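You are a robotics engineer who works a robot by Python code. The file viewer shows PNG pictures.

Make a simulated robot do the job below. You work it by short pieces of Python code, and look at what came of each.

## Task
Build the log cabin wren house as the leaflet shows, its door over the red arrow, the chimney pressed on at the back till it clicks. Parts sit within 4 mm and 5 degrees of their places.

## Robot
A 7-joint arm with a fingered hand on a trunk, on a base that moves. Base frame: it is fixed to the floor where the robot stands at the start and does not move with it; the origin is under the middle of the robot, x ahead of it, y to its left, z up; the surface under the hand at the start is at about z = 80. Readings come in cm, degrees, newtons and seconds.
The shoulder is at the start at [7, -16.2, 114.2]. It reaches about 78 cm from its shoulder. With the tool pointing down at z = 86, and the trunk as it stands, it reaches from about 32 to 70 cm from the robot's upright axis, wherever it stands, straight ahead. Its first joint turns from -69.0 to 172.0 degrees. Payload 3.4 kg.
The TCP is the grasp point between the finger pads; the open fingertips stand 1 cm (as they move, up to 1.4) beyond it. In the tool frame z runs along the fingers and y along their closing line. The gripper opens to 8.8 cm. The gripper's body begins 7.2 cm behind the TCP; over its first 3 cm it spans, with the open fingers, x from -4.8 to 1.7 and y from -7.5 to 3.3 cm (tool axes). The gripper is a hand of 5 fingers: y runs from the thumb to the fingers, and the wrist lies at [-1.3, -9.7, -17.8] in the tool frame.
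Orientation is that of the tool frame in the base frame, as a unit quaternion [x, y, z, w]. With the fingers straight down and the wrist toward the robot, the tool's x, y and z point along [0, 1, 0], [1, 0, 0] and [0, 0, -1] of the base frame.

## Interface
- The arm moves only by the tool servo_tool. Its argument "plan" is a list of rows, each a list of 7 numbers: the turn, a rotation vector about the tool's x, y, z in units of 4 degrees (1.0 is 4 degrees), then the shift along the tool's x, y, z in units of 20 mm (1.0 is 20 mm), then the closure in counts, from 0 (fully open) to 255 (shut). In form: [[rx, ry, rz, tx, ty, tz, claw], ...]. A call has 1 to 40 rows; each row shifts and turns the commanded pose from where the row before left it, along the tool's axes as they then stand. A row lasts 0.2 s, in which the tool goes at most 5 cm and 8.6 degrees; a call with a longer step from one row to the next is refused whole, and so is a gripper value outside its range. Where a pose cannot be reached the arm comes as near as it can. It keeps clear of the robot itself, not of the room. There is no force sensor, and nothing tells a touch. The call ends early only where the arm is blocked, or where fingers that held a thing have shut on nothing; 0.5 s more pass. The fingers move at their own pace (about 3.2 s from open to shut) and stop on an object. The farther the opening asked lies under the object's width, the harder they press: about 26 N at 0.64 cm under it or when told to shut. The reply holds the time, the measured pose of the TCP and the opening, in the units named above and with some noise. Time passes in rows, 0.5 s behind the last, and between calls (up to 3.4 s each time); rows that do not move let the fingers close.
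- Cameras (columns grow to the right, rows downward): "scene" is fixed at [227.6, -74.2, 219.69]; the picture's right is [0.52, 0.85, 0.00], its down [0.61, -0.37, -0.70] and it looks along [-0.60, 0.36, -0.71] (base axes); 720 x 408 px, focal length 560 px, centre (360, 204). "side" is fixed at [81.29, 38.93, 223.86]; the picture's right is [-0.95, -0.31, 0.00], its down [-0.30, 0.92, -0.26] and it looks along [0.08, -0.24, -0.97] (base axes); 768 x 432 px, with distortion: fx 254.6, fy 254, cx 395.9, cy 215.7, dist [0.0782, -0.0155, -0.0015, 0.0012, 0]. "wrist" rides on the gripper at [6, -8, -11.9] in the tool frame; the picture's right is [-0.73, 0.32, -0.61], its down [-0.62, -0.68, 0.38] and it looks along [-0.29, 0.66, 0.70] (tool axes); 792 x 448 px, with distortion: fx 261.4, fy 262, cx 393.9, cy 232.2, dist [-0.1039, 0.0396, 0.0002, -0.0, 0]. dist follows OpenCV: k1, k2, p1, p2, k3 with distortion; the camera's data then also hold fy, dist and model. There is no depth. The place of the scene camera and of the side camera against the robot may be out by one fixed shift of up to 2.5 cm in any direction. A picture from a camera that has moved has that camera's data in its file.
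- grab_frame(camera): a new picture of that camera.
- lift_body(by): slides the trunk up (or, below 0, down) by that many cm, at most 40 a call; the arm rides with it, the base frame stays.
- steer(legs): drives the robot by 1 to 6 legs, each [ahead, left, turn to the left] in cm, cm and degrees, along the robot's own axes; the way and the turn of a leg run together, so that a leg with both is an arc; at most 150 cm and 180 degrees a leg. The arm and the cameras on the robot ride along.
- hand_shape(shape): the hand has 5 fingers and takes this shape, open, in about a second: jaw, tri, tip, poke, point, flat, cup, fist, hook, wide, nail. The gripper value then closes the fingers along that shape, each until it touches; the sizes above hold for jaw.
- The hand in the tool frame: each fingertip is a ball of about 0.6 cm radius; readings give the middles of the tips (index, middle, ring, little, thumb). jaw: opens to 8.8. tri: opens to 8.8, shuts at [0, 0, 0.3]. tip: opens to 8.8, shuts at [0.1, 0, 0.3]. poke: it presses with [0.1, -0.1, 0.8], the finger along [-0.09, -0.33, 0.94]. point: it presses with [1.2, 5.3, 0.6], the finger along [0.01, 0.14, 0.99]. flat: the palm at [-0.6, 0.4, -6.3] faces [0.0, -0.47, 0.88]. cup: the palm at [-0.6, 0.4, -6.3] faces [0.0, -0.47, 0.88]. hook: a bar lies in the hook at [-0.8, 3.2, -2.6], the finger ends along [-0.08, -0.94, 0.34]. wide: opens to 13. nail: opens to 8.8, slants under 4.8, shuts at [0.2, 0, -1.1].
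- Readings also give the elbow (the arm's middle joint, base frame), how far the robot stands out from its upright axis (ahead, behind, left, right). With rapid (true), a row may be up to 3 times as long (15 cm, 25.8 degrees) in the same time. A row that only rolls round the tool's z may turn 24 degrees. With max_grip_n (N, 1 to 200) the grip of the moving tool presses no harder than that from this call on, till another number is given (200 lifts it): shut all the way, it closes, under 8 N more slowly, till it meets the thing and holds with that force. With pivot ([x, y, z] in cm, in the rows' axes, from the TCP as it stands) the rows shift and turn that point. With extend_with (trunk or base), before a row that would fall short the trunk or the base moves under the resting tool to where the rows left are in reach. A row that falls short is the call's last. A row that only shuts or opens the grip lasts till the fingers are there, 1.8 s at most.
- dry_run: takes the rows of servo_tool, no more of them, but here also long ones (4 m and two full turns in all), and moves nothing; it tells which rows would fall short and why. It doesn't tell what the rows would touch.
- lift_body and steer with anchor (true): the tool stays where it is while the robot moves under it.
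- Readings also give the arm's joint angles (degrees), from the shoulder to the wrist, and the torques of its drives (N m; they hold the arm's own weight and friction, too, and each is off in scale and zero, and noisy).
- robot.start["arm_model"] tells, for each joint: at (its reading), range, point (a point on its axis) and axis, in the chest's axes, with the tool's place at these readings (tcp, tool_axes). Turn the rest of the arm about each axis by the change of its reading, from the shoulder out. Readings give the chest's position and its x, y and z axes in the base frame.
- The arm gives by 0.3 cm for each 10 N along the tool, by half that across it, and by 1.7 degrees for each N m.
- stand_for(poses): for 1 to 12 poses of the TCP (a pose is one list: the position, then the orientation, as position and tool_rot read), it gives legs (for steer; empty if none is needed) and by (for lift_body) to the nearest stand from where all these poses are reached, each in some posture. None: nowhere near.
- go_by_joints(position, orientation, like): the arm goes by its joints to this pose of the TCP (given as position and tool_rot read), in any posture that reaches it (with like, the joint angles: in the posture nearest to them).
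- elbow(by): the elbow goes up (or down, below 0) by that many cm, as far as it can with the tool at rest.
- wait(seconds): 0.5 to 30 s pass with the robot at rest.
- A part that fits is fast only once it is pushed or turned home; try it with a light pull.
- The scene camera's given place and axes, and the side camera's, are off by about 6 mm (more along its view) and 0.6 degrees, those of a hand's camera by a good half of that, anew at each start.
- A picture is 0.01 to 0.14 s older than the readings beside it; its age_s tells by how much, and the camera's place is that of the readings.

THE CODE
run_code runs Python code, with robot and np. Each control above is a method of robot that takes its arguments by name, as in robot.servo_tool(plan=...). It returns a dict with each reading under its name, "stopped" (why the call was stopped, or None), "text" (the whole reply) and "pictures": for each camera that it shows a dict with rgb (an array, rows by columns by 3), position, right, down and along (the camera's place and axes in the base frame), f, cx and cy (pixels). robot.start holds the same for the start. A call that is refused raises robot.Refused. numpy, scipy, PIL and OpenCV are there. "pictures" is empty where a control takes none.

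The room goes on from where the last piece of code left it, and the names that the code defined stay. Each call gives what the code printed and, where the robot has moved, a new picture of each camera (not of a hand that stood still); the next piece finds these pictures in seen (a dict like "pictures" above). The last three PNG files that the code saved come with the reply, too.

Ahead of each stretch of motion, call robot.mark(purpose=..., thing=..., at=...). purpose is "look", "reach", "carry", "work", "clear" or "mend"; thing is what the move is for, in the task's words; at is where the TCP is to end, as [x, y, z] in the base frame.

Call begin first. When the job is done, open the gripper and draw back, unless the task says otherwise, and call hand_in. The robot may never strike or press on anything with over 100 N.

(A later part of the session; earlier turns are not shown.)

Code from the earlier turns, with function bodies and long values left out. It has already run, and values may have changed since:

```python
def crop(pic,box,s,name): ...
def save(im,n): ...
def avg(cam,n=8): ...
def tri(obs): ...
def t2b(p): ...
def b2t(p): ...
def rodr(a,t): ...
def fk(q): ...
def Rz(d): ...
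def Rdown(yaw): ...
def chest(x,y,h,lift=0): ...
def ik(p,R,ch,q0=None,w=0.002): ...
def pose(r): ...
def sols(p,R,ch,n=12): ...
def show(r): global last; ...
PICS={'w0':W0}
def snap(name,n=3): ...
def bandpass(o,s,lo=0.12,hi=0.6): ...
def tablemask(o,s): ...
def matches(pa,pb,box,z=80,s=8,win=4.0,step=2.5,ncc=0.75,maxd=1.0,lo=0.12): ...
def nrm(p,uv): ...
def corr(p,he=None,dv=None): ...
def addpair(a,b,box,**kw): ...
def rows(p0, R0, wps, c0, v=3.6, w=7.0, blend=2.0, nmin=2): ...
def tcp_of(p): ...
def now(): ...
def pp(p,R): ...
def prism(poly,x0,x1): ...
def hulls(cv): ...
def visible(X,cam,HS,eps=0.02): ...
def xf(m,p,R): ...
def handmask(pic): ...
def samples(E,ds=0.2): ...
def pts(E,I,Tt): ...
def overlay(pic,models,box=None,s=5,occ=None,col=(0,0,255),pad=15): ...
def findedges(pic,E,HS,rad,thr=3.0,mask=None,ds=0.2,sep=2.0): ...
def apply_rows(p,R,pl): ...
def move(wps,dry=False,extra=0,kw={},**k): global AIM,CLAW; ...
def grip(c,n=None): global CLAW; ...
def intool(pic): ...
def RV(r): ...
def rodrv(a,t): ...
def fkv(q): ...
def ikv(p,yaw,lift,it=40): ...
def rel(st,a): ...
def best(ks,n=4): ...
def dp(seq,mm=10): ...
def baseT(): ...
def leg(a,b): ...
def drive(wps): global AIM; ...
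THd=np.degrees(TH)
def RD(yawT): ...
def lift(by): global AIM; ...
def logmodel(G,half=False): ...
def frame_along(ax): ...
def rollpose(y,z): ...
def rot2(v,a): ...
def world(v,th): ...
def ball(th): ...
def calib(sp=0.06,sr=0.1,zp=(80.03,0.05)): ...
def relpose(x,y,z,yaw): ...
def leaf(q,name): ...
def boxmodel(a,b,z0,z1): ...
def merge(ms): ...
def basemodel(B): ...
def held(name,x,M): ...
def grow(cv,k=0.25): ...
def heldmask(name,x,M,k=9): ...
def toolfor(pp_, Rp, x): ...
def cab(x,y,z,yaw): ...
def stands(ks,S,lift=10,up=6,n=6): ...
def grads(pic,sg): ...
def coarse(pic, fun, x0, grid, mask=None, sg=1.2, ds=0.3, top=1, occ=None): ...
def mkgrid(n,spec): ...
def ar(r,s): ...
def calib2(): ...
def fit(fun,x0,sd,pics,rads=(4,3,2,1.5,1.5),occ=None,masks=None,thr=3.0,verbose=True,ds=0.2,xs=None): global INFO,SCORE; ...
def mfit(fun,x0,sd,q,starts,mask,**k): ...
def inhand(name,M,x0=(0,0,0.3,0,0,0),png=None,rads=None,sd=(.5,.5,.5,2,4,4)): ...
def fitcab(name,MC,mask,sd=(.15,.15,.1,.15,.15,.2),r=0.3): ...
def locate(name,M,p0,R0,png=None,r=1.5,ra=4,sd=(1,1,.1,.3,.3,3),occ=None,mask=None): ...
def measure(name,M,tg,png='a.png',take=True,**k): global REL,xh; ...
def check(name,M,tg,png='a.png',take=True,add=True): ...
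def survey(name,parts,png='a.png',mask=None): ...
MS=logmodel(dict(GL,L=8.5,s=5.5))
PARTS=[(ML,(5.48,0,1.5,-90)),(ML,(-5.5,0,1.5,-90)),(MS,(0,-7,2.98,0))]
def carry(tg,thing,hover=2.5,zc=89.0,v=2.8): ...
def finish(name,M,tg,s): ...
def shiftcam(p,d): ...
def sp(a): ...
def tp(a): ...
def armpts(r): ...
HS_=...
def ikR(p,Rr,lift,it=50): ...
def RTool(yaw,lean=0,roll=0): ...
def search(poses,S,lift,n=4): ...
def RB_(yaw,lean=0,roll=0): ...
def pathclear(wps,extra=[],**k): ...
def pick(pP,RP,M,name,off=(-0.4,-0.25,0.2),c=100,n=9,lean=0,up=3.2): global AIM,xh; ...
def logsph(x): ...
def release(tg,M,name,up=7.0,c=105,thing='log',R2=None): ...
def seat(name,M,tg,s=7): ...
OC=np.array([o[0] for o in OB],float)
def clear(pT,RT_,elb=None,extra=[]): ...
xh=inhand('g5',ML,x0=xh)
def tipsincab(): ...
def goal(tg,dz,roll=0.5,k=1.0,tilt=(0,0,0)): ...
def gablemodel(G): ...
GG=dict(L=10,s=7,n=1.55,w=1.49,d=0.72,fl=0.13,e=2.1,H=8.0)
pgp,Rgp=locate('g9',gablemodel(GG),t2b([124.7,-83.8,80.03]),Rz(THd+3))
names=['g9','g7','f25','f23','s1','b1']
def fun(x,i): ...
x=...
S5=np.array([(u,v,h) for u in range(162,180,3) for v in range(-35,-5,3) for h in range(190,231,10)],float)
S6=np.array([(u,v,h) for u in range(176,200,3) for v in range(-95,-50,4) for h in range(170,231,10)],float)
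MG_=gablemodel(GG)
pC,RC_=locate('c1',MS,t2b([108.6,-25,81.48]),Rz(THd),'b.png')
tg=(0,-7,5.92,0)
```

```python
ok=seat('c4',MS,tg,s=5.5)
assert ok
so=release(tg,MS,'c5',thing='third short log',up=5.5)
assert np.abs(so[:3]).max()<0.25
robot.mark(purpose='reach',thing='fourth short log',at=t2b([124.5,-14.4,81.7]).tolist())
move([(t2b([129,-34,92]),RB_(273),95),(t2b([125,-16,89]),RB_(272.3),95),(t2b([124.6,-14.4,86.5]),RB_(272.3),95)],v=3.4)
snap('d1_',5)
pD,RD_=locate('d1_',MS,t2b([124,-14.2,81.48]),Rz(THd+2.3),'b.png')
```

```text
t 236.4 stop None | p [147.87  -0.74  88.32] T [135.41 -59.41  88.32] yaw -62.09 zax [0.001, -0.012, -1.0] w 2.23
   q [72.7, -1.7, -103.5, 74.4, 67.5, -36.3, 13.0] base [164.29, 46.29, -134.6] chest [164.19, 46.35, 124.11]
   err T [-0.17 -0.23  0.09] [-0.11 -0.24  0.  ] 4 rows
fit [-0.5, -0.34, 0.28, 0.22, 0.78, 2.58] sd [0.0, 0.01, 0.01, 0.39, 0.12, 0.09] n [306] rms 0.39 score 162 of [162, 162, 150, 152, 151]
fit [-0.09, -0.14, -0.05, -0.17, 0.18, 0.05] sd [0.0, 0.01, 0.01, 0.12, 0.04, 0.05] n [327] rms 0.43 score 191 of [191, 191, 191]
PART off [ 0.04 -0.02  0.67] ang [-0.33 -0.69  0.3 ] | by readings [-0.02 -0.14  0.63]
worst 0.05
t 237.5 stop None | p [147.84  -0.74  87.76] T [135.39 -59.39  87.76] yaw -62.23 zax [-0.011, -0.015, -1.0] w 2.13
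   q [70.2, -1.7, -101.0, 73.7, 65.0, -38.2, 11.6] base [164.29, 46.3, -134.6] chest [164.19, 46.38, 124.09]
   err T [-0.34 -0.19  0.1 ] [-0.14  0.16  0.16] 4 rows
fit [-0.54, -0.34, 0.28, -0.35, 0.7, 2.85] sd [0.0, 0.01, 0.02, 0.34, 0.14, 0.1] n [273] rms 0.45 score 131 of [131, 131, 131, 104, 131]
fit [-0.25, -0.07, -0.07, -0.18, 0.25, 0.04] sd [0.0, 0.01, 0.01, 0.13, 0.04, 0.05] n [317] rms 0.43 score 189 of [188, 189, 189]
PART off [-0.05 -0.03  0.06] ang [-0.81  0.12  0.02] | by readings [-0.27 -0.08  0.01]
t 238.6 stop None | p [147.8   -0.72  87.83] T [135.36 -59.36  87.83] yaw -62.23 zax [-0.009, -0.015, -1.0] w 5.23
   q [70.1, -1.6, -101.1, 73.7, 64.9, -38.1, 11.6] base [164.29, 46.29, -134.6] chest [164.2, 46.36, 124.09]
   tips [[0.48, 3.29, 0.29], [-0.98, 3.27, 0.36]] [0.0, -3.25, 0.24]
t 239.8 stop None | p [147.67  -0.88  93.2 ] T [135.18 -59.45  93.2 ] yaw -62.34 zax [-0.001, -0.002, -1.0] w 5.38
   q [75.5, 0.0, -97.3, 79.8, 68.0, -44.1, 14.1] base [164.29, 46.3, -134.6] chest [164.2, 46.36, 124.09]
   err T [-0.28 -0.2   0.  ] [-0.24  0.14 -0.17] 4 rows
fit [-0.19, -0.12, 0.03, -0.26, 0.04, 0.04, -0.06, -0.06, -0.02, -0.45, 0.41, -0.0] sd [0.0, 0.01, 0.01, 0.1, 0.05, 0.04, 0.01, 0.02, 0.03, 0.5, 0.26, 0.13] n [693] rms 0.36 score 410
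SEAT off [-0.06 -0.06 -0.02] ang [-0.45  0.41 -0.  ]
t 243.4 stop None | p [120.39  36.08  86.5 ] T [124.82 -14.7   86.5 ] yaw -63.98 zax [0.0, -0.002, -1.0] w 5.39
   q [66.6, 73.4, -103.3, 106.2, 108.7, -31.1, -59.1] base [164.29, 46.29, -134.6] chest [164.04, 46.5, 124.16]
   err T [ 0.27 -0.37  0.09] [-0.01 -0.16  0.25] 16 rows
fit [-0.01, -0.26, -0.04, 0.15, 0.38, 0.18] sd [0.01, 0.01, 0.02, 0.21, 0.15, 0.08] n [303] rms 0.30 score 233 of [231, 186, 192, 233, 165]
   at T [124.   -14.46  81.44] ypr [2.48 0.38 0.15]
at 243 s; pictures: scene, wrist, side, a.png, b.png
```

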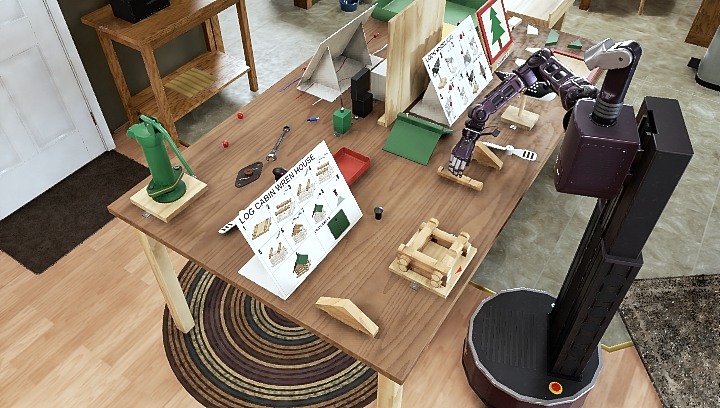

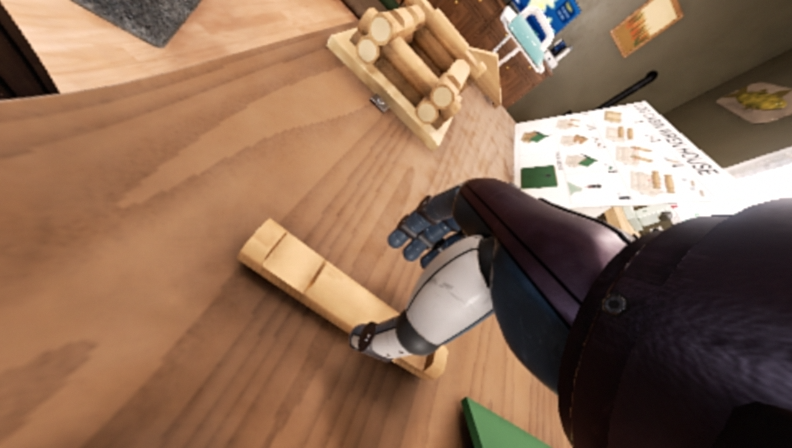

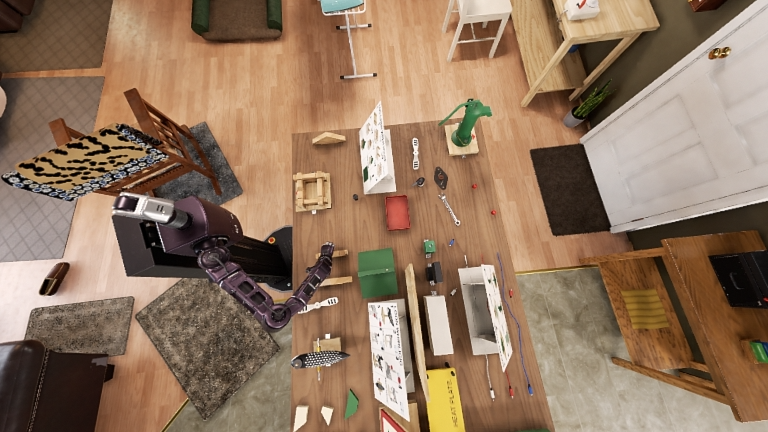

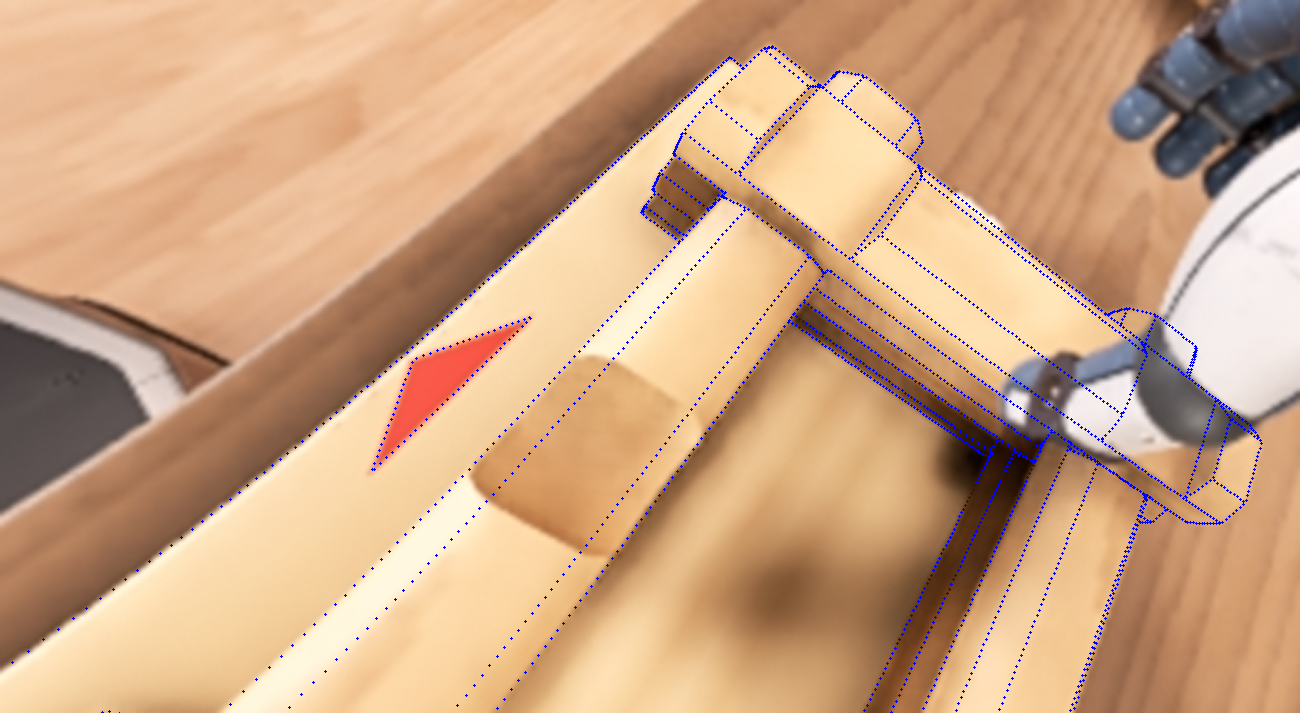

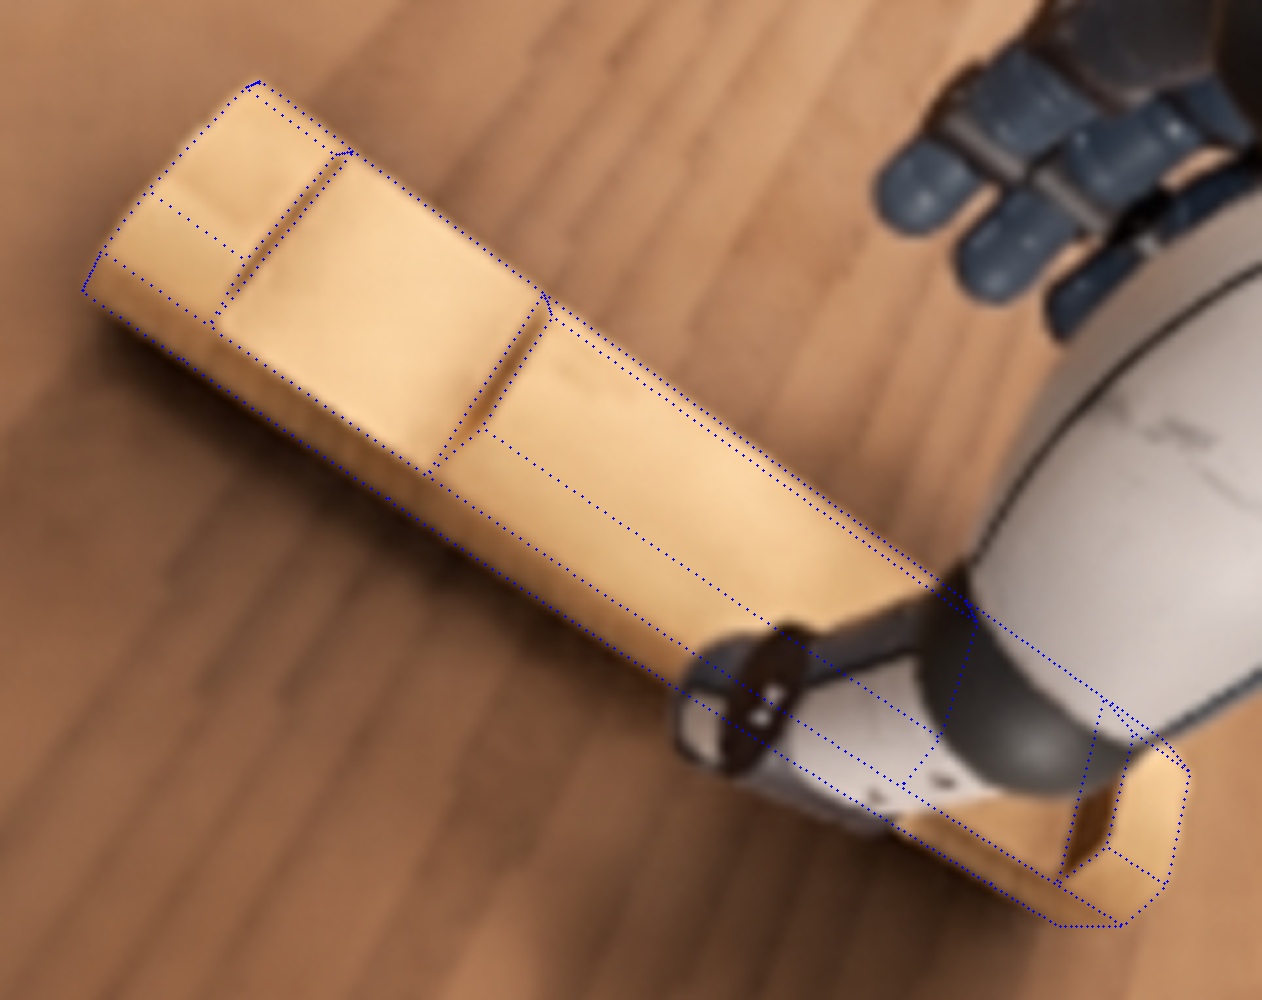

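```python
pick(pD,RD_,MS,'d2',off=(-0.6,-.25,0.2))
tg=(0,7,5.92,0)
carry(tg,'fourth short log',zc=91.8)
measure('d3',MS,tg)
```

```text
t 245.2 stop None | p [120.12  36.22  81.7 ] T [124.63 -14.46  81.7 ] yaw -64.23 zax [0.002, -0.002, -1.0] w 5.31
   q [60.7, 68.2, -104.3, 97.7, 116.5, -26.4, -70.2] base [164.29, 46.3, -134.6] chest [164.04, 46.5, 124.16]
   err T [ 0.08 -0.04  0.2 ] [-0.09 -0.14 -0.03] 5 rows
fit [-0.51, -0.18, 0.23, 0.35, -0.36, -0.13] sd [0.0, 0.01, 0.01, 0.23, 0.1, 0.07] n [292] rms 0.33 score 220 of [220, 220, 220, 217, 220]
t 247.0 stop None | p [120.12  36.22  81.71] T [124.63 -14.46  81.71] yaw -64.12 zax [0.002, 0.0, -1.0] w 2.32
   q [60.7, 68.2, -104.3, 97.7, 116.5, -26.4, -70.2] base [164.29, 46.3, -134.6] chest [164.04, 46.49, 124.16]
   tips [[0.54, 1.7, 0.25], [-1.01, 1.63, 0.4]] [0.15, -2.19, 0.4]
t 251.0 stop None | p [142.02  11.75  90.3 ] T [135.01 -45.62  90.3 ] yaw -62.71 zax [0.004, 0.001, -1.0] w 2.23
   q [71.0, 24.6, -99.7, 108.1, 54.6, -44.1, 22.0] base [164.29, 46.3, -134.6] chest [164.1, 46.4, 124.03]
   err T [-0.08 -0.29  0.02] [ 0.11 -0.15 -0.44] 18 rows
fit [-0.51, -0.43, 0.26, 0.24, 0.62, 3.04] sd [0.0, 0.01, 0.01, 0.36, 0.12, 0.08] n [300] rms 0.38 score 143 of [143, 140, 143, 140, 143]
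fit [-0.1, -0.06, -0.03, -0.04, 0.07, -0.04] sd [0.01, 0.01, 0.01, 0.05, 0.06, 0.03] n [1017] rms 0.54 score 431 of [430, 430, 431]
PART off [-0.01 -0.14  2.54] ang [ 0.39 -0.84 -0.75] | by readings [-0.09 -0.2   2.5 ]
at 251 s; pictures: scene, wrist, side, a.png
```

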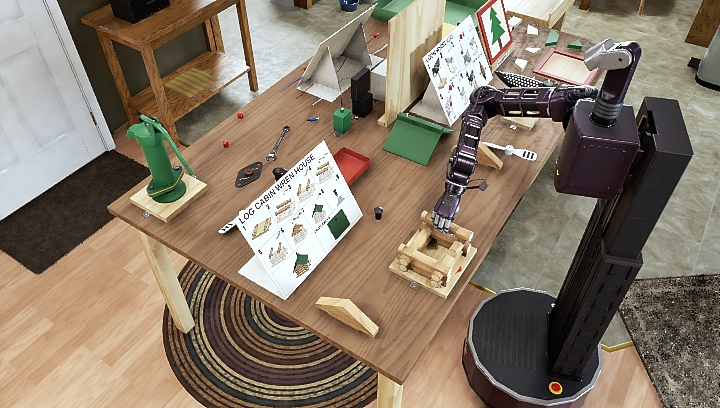

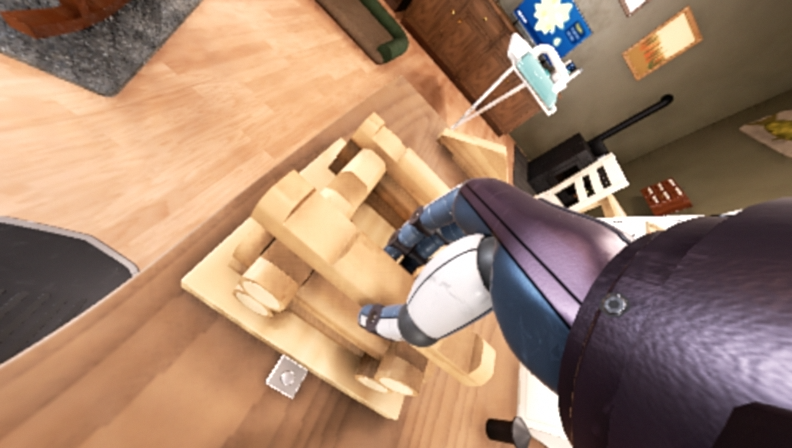

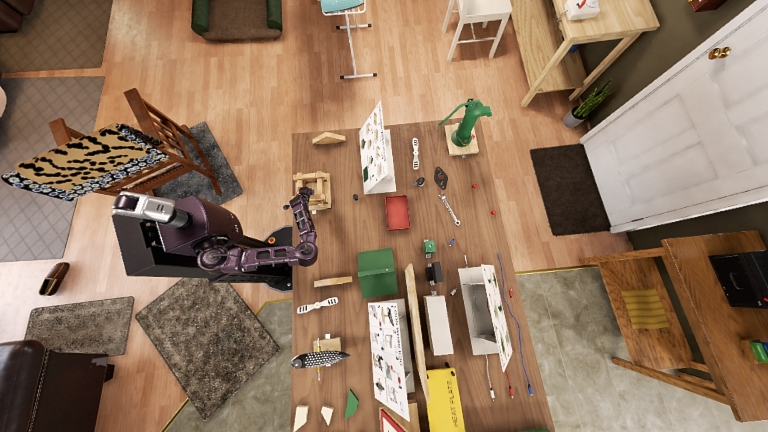

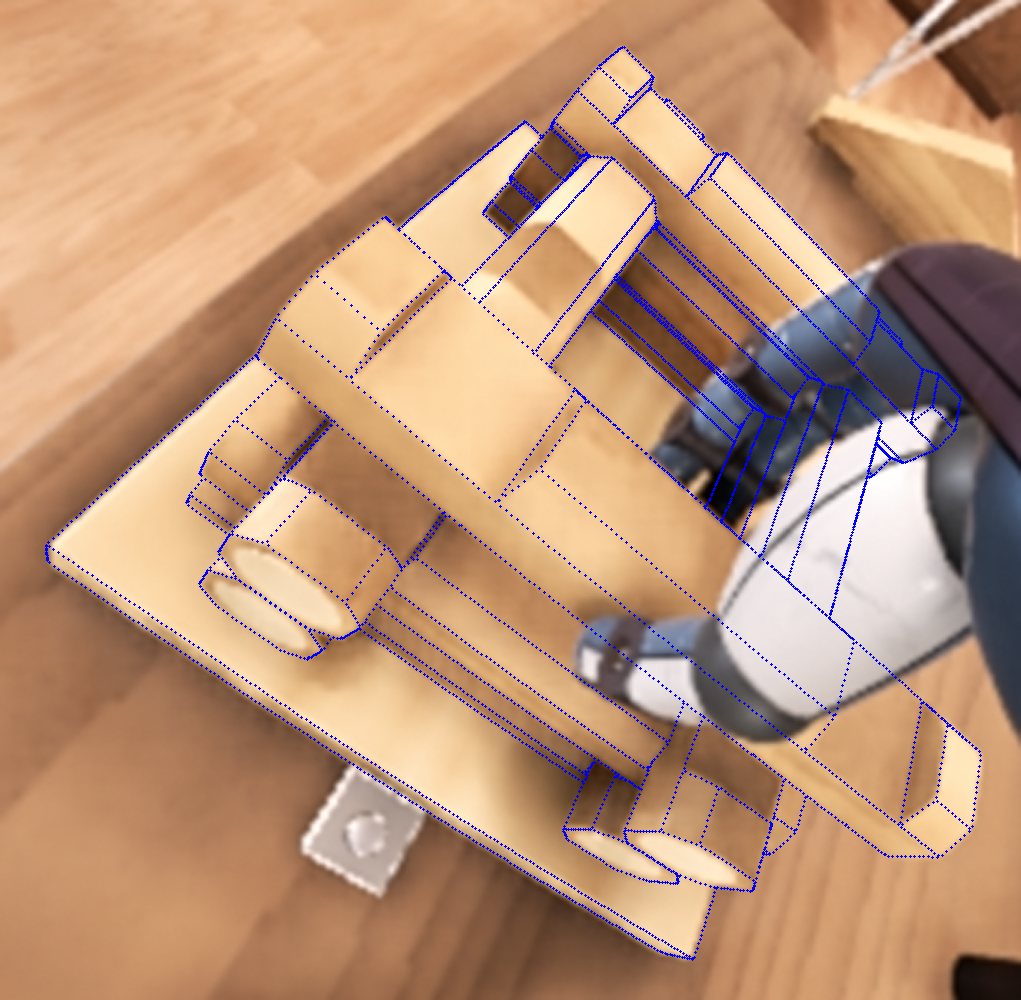

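```python
ok=seat('d4',MS,tg,s=5.5)
assert ok
so=release(tg,MS,'d5',thing='fourth short log',up=5.5)
assert np.abs(so[:3]).max()<0.25
robot.mark(purpose='reach',thing='door gable',at=t2b([123.9,0.2,84.7]).tolist())
wps=[(t2b([125,-20,94.5]),RB_(273),90),(t2b([124,-1,94]),RB_(272),85),(t2b([123.9,0.2,91]),RB_(272),85)]
pathclear(wps,v=3.4)
move(wps,v=3.4)
snap('k1',5)
pK,RK=locate('k1',MG_,t2b([123.4,0.4,80.03]),Rz(THd+2),'b.png')
```

```text
t 252.0 stop None | p [141.73  11.98  88.47] T [134.83 -45.29  88.47] yaw -61.98 zax [-0.013, -0.007, -1.0] w 2.21
   q [68.8, 24.5, -100.7, 106.3, 52.2, -42.3, 20.5] base [164.29, 46.29, -134.6] chest [164.09, 46.41, 124.03]
   err T [-0.12 -0.18  0.15] [ 0.04  0.03 -0.17] 4 rows
fit [-0.51, -0.42, 0.27, -0.34, 0.64, 2.53] sd [0.0, 0.01, 0.02, 0.37, 0.13, 0.09] n [280] rms 0.41 score 125 of [125, 125, 125, 125, 125]
fit [-0.02, -0.01, 0.13, -0.2, -0.02, -0.03] sd [0.0, 0.01, 0.01, 0.05, 0.06, 0.03] n [938] rms 0.56 score 416 of [416, 414, 415]
PART off [-0.1   0.02  0.56] ang [-0.24  0.07  0.63] | by readings [-0.12  0.03  0.67]
worst 0.1
t 253.0 stop None | p [142.    12.    87.81] T [135.09 -45.38  87.81] yaw -62.23 zax [-0.009, -0.006, -1.0] w 2.21
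   q [67.7, 24.2, -100.6, 105.7, 50.9, -42.1, 21.1] base [164.29, 46.29, -134.6] chest [164.1, 46.42, 124.03]
   err T [-0.06 -0.16 -0.06] [-0.06  0.03 -0.24] 3 rows
fit [-0.51, -0.43, 0.24, -0.37, 0.45, 2.7] sd [0.0, 0.01, 0.02, 0.37, 0.13, 0.09] n [252] rms 0.43 score 115 of [115, 115, 115, 115, 115]
fit [-0.02, 0.06, -0.02, -0.18, 0.03, -0.05] sd [0.0, 0.01, 0.01, 0.05, 0.06, 0.03] n [952] rms 0.57 score 401 of [401, 399, 401]
PART off [ 0.03 -0.03  0.01] ang [-0.32  0.18  0.04] | by readings [ 0.02  0.05 -0.04]
t 254.1 stop None | p [141.97  12.    87.77] T [135.06 -45.37  87.77] yaw -62.46 zax [-0.011, -0.007, -1.0] w 5.32
   q [67.7, 24.2, -100.6, 105.7, 50.9, -42.1, 21.1] base [164.29, 46.3, -134.6] chest [164.1, 46.42, 124.03]
   tips [[0.54, 3.23, 0.39], [-0.91, 3.18, 0.4]] [-0.09, -3.4, 0.32]
t 255.7 stop None | p [142.02  11.97  93.25] T [135.09 -45.42  93.25] yaw -62.46 zax [-0.004, -0.001, -1.0] w 5.6
   q [73.7, 25.4, -97.4, 111.5, 57.2, -47.5, 22.3] base [164.29, 46.29, -134.6] chest [164.09, 46.42, 124.03]
   err T [ 0.02 -0.37  0.08] [ 0.01  0.25 -0.33] 4 rows
fit [0.04, -0.14, 0.1, -0.17, 0.03, -0.03, 0.02, -0.01, -0.04, -0.53, 0.5, -0.08] sd [0.0, 0.01, 0.01, 0.05, 0.06, 0.03, 0.01, 0.02, 0.04, 0.55, 0.29, 0.14] n [1290] rms 0.48 score 661
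SEAT off [ 0.02 -0.01 -0.04] ang [-0.53  0.5  -0.08]
clearance [36.6 34.1 31.6 29.3 26.4 23.4 20.4 17.5 14.6 11.8  9.2  6.9  5.4  4.3  2.3  0.8]
t 259.9 stop None | p [113.9   49.28  91.12] T [124.1   -0.01  91.12] yaw -64.93 zax [0.0, 0.0, -1.0] w 6.03
   q [69.6, 91.4, -101.4, 97.5, 130.5, -49.0, -89.6] base [164.29, 46.3, -134.6] chest [164.08, 46.61, 124.09]
   err T [ 0.01 -0.1   0.12] [ 0.14  0.02 -0.37] 16 rows
fit [-0.02, 0.03, 0.07, -0.22, 0.14, 0.63] sd [0.01, 0.01, 0.02, 0.1, 0.13, 0.06] n [311] rms 0.32 score 212 of [210, 211, 212, 211, 212]
   at T [123.38   0.43  80.1 ] ypr [ 2.63  0.15 -0.22]
at 260 s; pictures: scene, wrist, side, a.png, b.png
```

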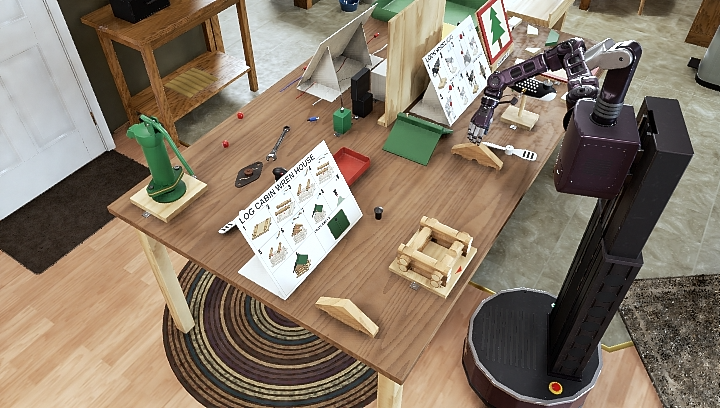

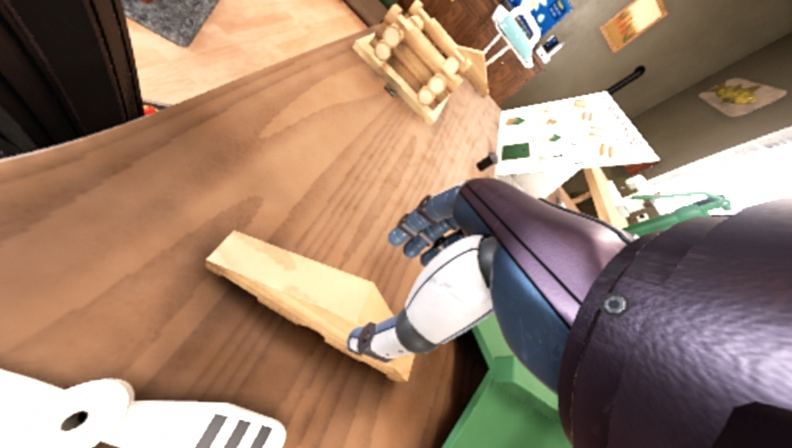

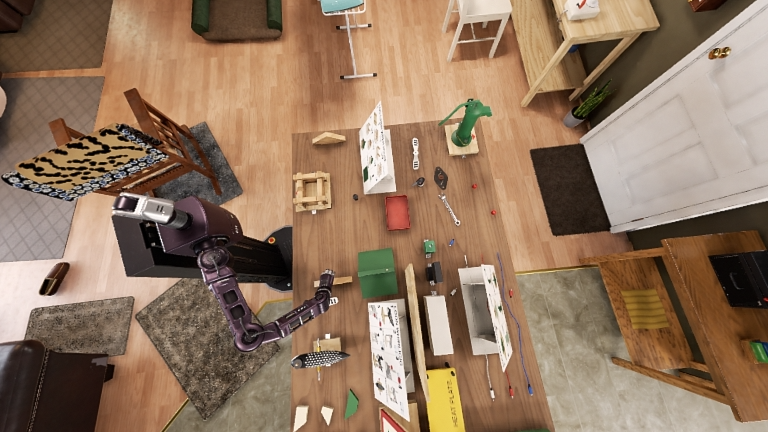

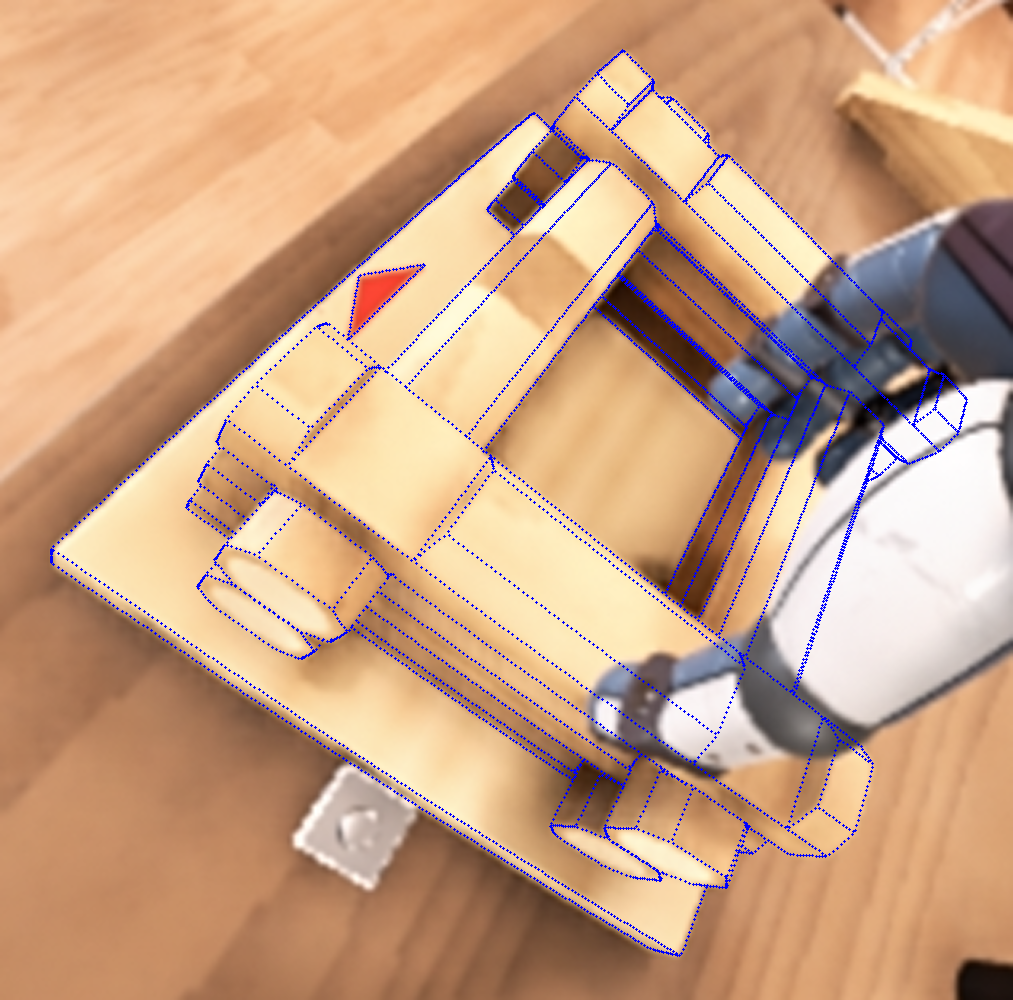

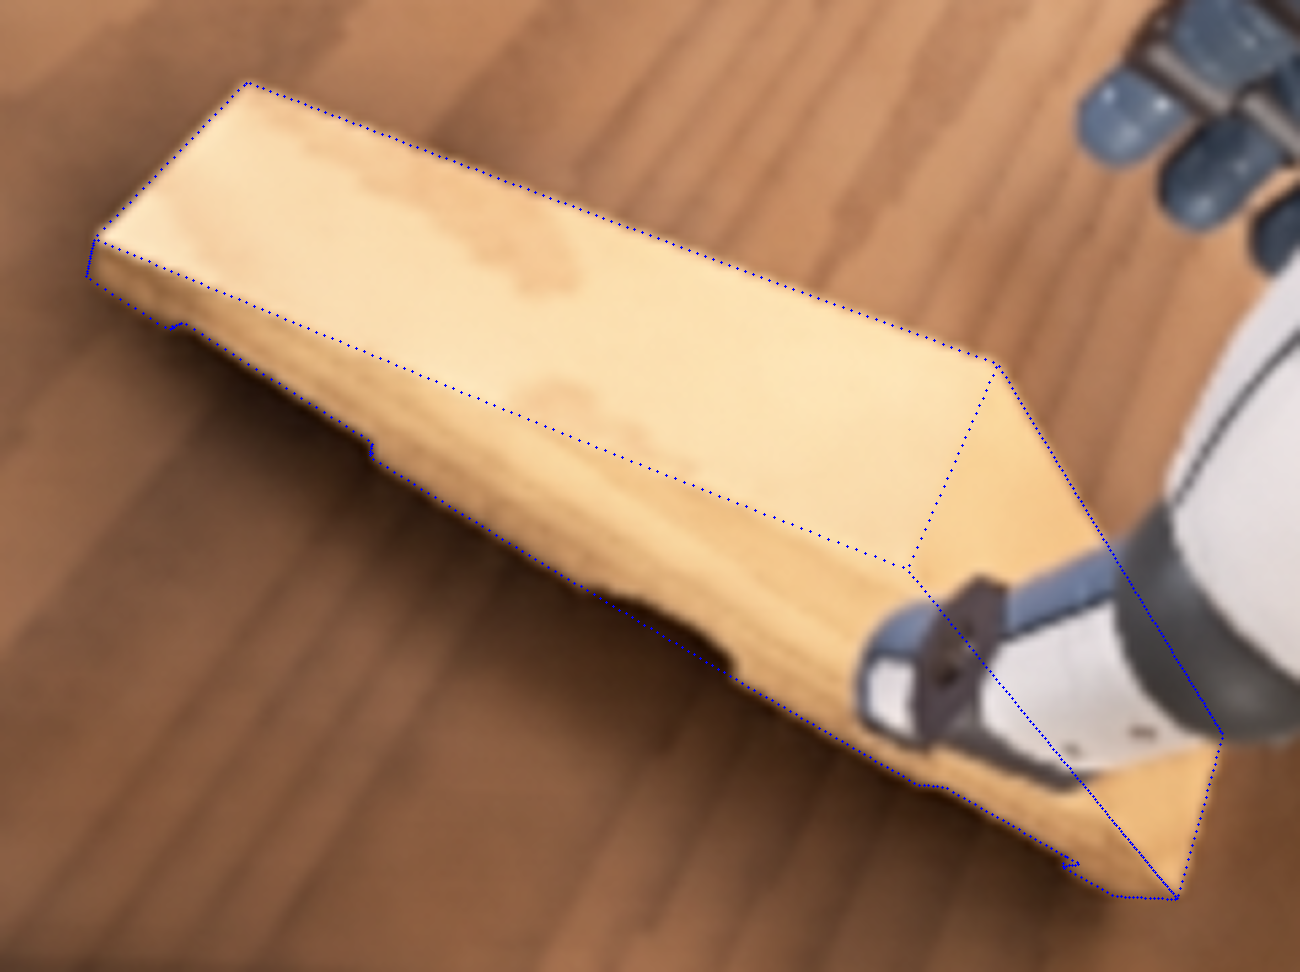

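```python
print(OC.shape, HS_)
print([t for M,t in PARTS])
save(PICS['k1']['rgb'],'a.png')
p=robot.grab_frame(camera='scene')['pictures']['scene']; crop(p,(0,0,720,408),2,'b.png')
p=robot.grab_frame(camera='side')['pictures']['side']; crop(p,(200,60,600,400),3,'c.png')
```

```text
(66, 3) [((0, 0, -1), 2.6), ((-2.3, 3, -1), 2.2), ((0, 3.3, -1), 1.6), ((0, -3.6, -1), 1.6), ((-1.2, 3, -4), 3.2), ((0, -3.5, -5), 2.3), ((-1.3, 0, -8), 3.9), ((-1.3, -3, -10), 3.9), ((-1.3, -6, -13), 3.8), ((-1.3, -9.7, -17.8), 4.6), ((6.3, -8.9, -12.8), 2.0), ((3, -8, -13), 1.5)]
[(5.48, 0, 1.5, -90), (-5.5, 0, 1.5, -90), (0, -7, 2.98, 0), (0, 7, 2.98, 0), (-5.5, 0, 4.45, -90), (5.5, 0, 4.45, -90), (0, -7, 5.92, 0), (0, 7, 5.92, 0)]
at 260 s; pictures: a.png, b.png, c.png
```

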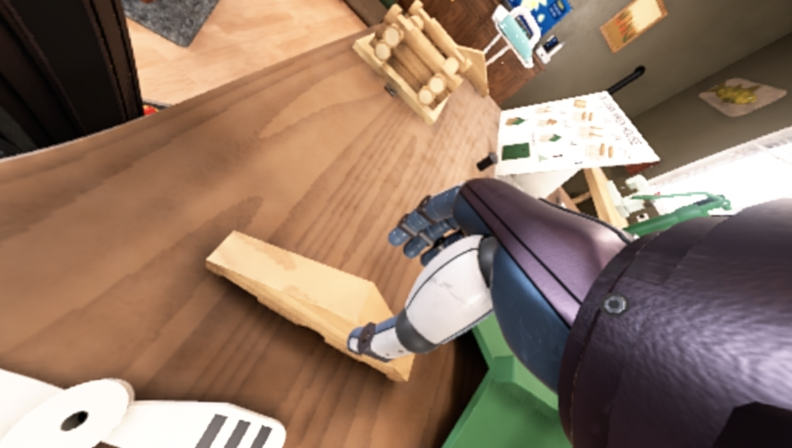

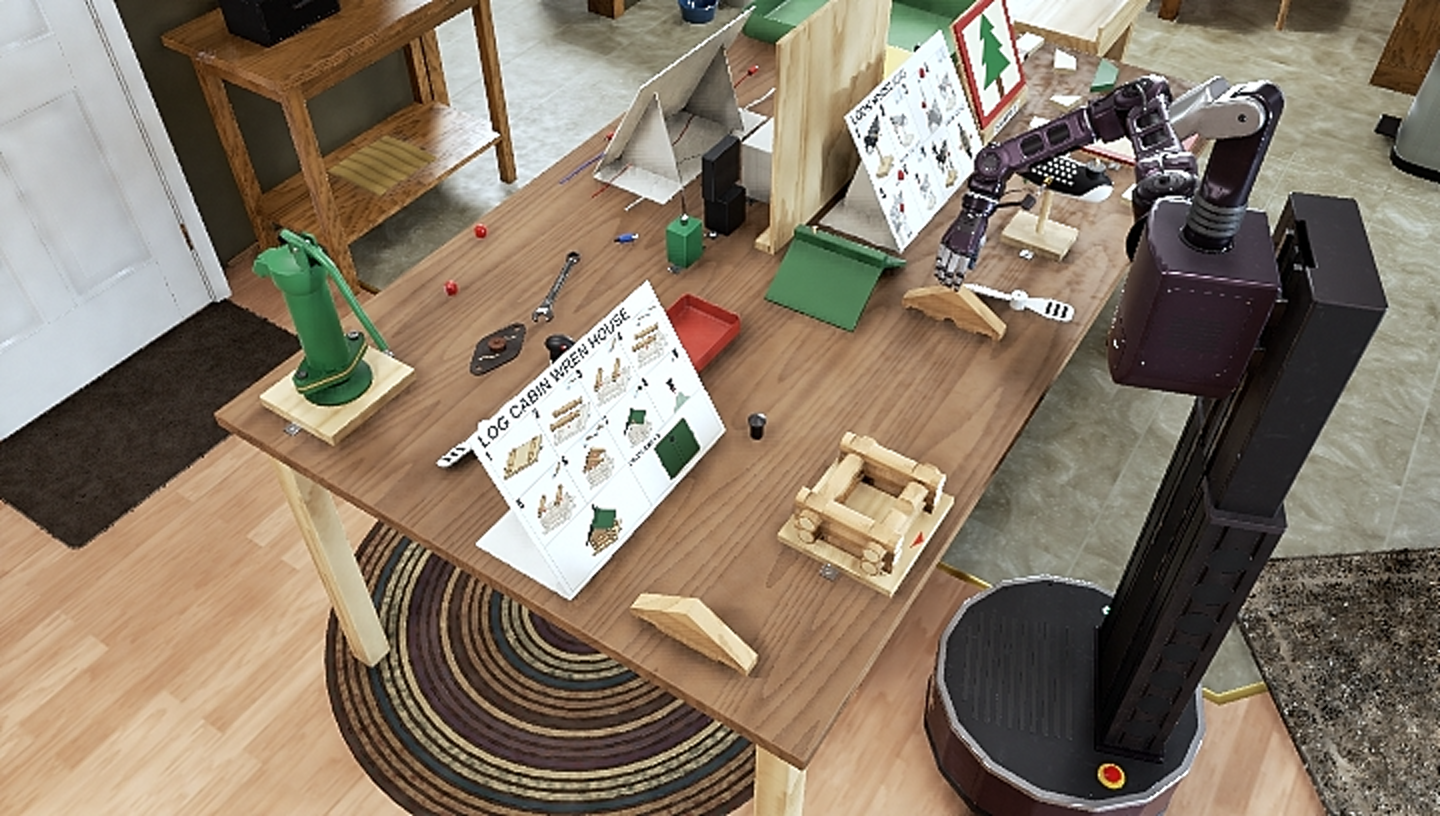

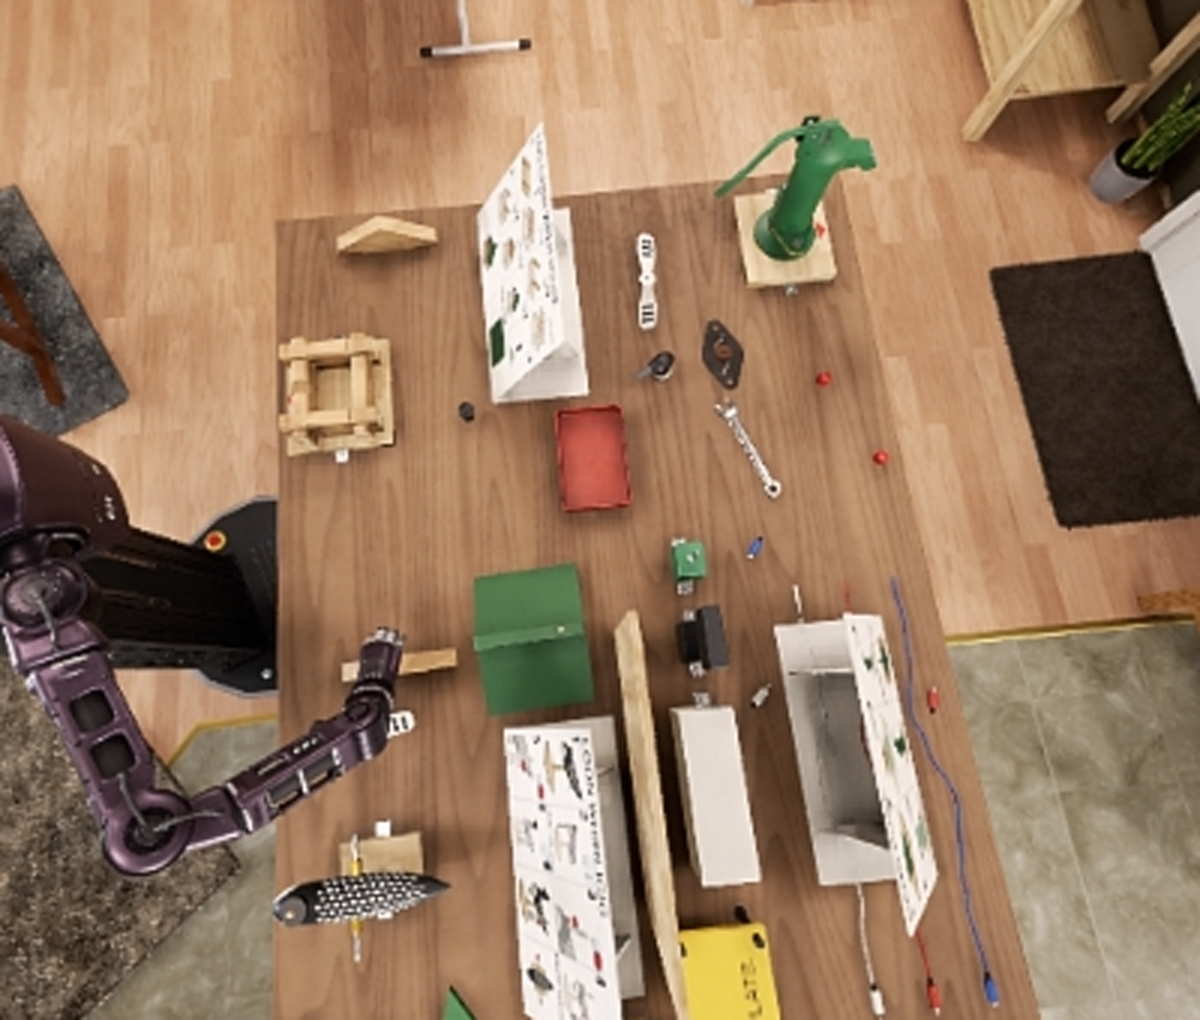

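```python
robot.mark(purpose='reach',thing='door gable',at=(pK+[0,0,4.6]).tolist())
pick(pK,RK,MG_,'k2',off=(-0.5,-0.25,4.6),up=4.5,n=10)
snap('k3',3); xh=inhand('k3',MG_,x0=xh,png='a.png')
```

```text
t 261.3 stop None | p [113.73  49.41  84.81] T [124.     0.18  84.81] yaw -63.98 zax [0.0, 0.0, -1.0] w 5.54
   q [61.8, 83.8, -105.0, 88.3, 140.6, -42.8, -103.5] base [164.29, 46.29, -134.6] chest [164.06, 46.6, 124.09]
   err T [ 0.01 -0.14  0.22] [-0.01  0.    0.  ] 5 rows
fit [-0.43, -0.19, 4.7, -0.27, -0.27, 0.04] sd [0.01, 0.01, 0.02, 0.11, 0.19, 0.09] n [254] rms 0.38 score 177 of [177, 177, 177, 177, 177]
t 263.2 stop None | p [113.73  49.44  84.77] T [124.01   0.21  84.77] yaw -63.98 zax [0.0, 0.0, -1.0] w 2.4
   q [61.8, 83.8, -105.0, 88.3, 140.6, -42.7, -103.6] base [164.29, 46.3, -134.6] chest [164.06, 46.6, 124.09]
   tips [[0.55, 1.58, 0.33], [-0.86, 1.61, 0.33]] [0.09, -2.19, 0.3]
fit [-0.42, -0.42, 4.65, -0.28, -0.24, 3.15] sd [0.01, 0.01, 0.02, 0.11, 0.19, 0.09] n [284] rms 0.37 score 202 of [202, 201, 199, 199, 201]
at 263 s; pictures: scene, wrist, side, a.png
```

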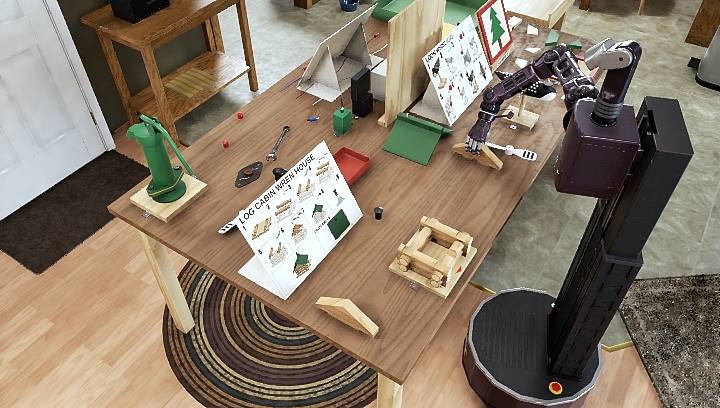

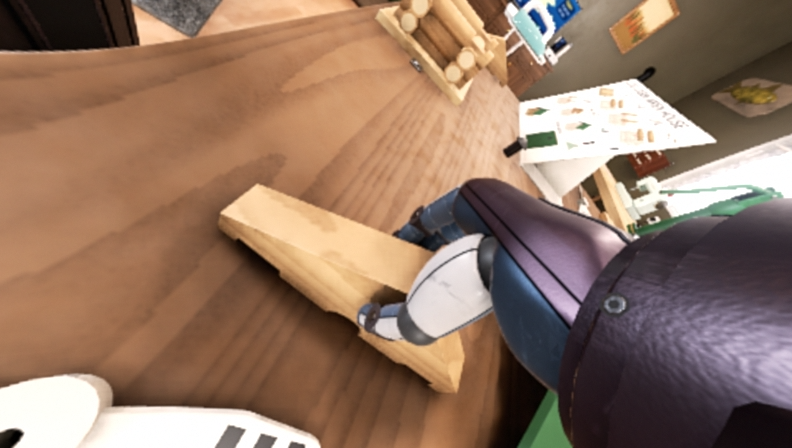

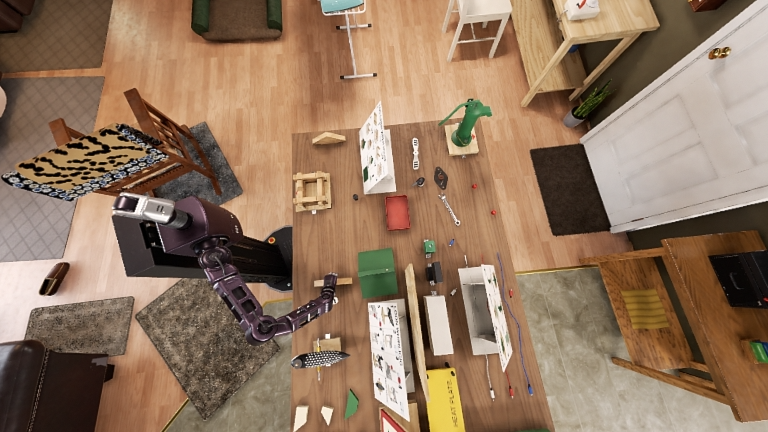

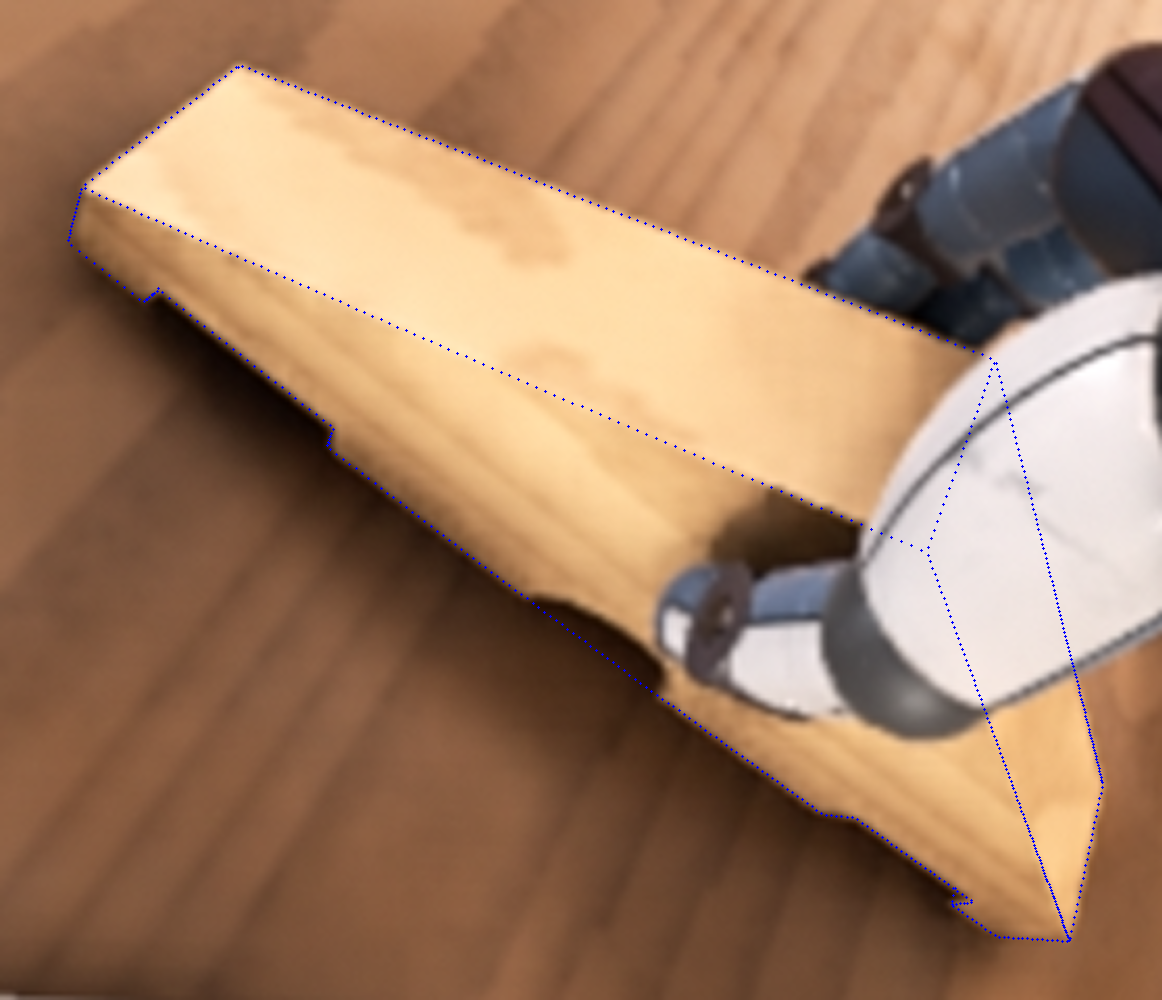

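```python
S=np.array([[u,v,h] for u in range(166,196,3) for v in range(-100,-60,4) for h in range(170,216,5)],float)
poses=[((140,-52.3,92),RTool(184)),((140,-52.3,102),RTool(184)),((125,-85.5,93),RTool(273)),((125,-85.5,84.6),RTool(273)),((125,-85.5,100),RTool(273)),((129,-52.6,100),RTool(184)),((129,-52.6,92),RTool(184))]
search(poses,S,10,8)
search(poses,np.array([[185,-83,200.],[176,-91,180]]),10,2)
```

```text
lift 10 [172. -92. 180.] [17. 15. 17. 21. 14. 33. 30.] clear [np.float64(48.6), np.float64(51.6), np.float64(60.1), np.float64(60.6), np.float64(60.8), np.float64(49.7), np.float64(47.7)]
  lift 10 [178. -88. 195.] [18. 15. 17. 22. 14. 34. 24.] clear [np.float64(48.6), np.float64(51.6), np.float64(60.7), np.float64(61.3), np.float64(61.3), np.float64(49.7), np.float64(47.7)]
  lift 10 [172. -92. 185.] [14. 15. 19. 23. 15. 32. 24.] clear [np.float64(48.6), np.float64(51.6), np.float64(59.6), np.float64(60.0), np.float64(60.3), np.float64(49.7), np.float64(47.7)]
  lift 10 [169. -92. 170.] [21. 13. 16. 20. 14. 31. 37.] clear [np.float64(48.6), np.float64(51.6), np.float64(59.5), np.float64(60.1), np.float64(60.2), np.float64(49.7), np.float64(47.7)]
  lift 10 [166. -96. 170.] [13. 18. 17. 21. 14. 33. 30.] clear [np.float64(48.6), np.float64(51.6), np.float64(59.9), np.float64(60.3), np.float64(60.6), np.float64(49.7), np.float64(47.7)]
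  lift 10 [172. -92. 175.] [22. 16. 16. 19. 13. 35. 34.] clear [np.float64(48.6), np.float64(51.6), np.float64(60.8), np.float64(61.4), np.float64(61.4), np.float64(49.7), np.float64(47.7)]
  lift 10 [175. -92. 185.] [15. 19. 16. 20. 13. 37. 27.] clear [np.float64(48.6), np.float64(51.6), np.float64(61.5), np.float64(62.1), np.float64(62.2), np.float64(49.7), np.float64(47.7)]
  lift 10 [178. -88. 190.] [21. 15. 16. 20. 13. 35. 29.] clear [np.float64(48.6), np.float64(51.6), np.float64(61.2), np.float64(62.0), np.float64(61.8), np.float64(49.7), np.float64(47.7)]
  lift 10 [176. -91. 180.] [23. 19. 15. 18. 12. 36. 34.] clear [np.float64(48.6), np.float64(51.6), np.float64(62.5), np.float64(63.4), np.float64(63.1), np.float64(49.7), np.float64(47.7)]
  lift 10 [185. -83. 200.] [24. 17. 14. 17. 11. 39. 30.] clear [np.float64(48.6), np.float64(51.6), np.float64(64.3), np.float64(66.1), np.float64(64.6), np.float64(49.7), np.float64(47.7)]
at 263 s; pictures: none, as the robot has not moved
```

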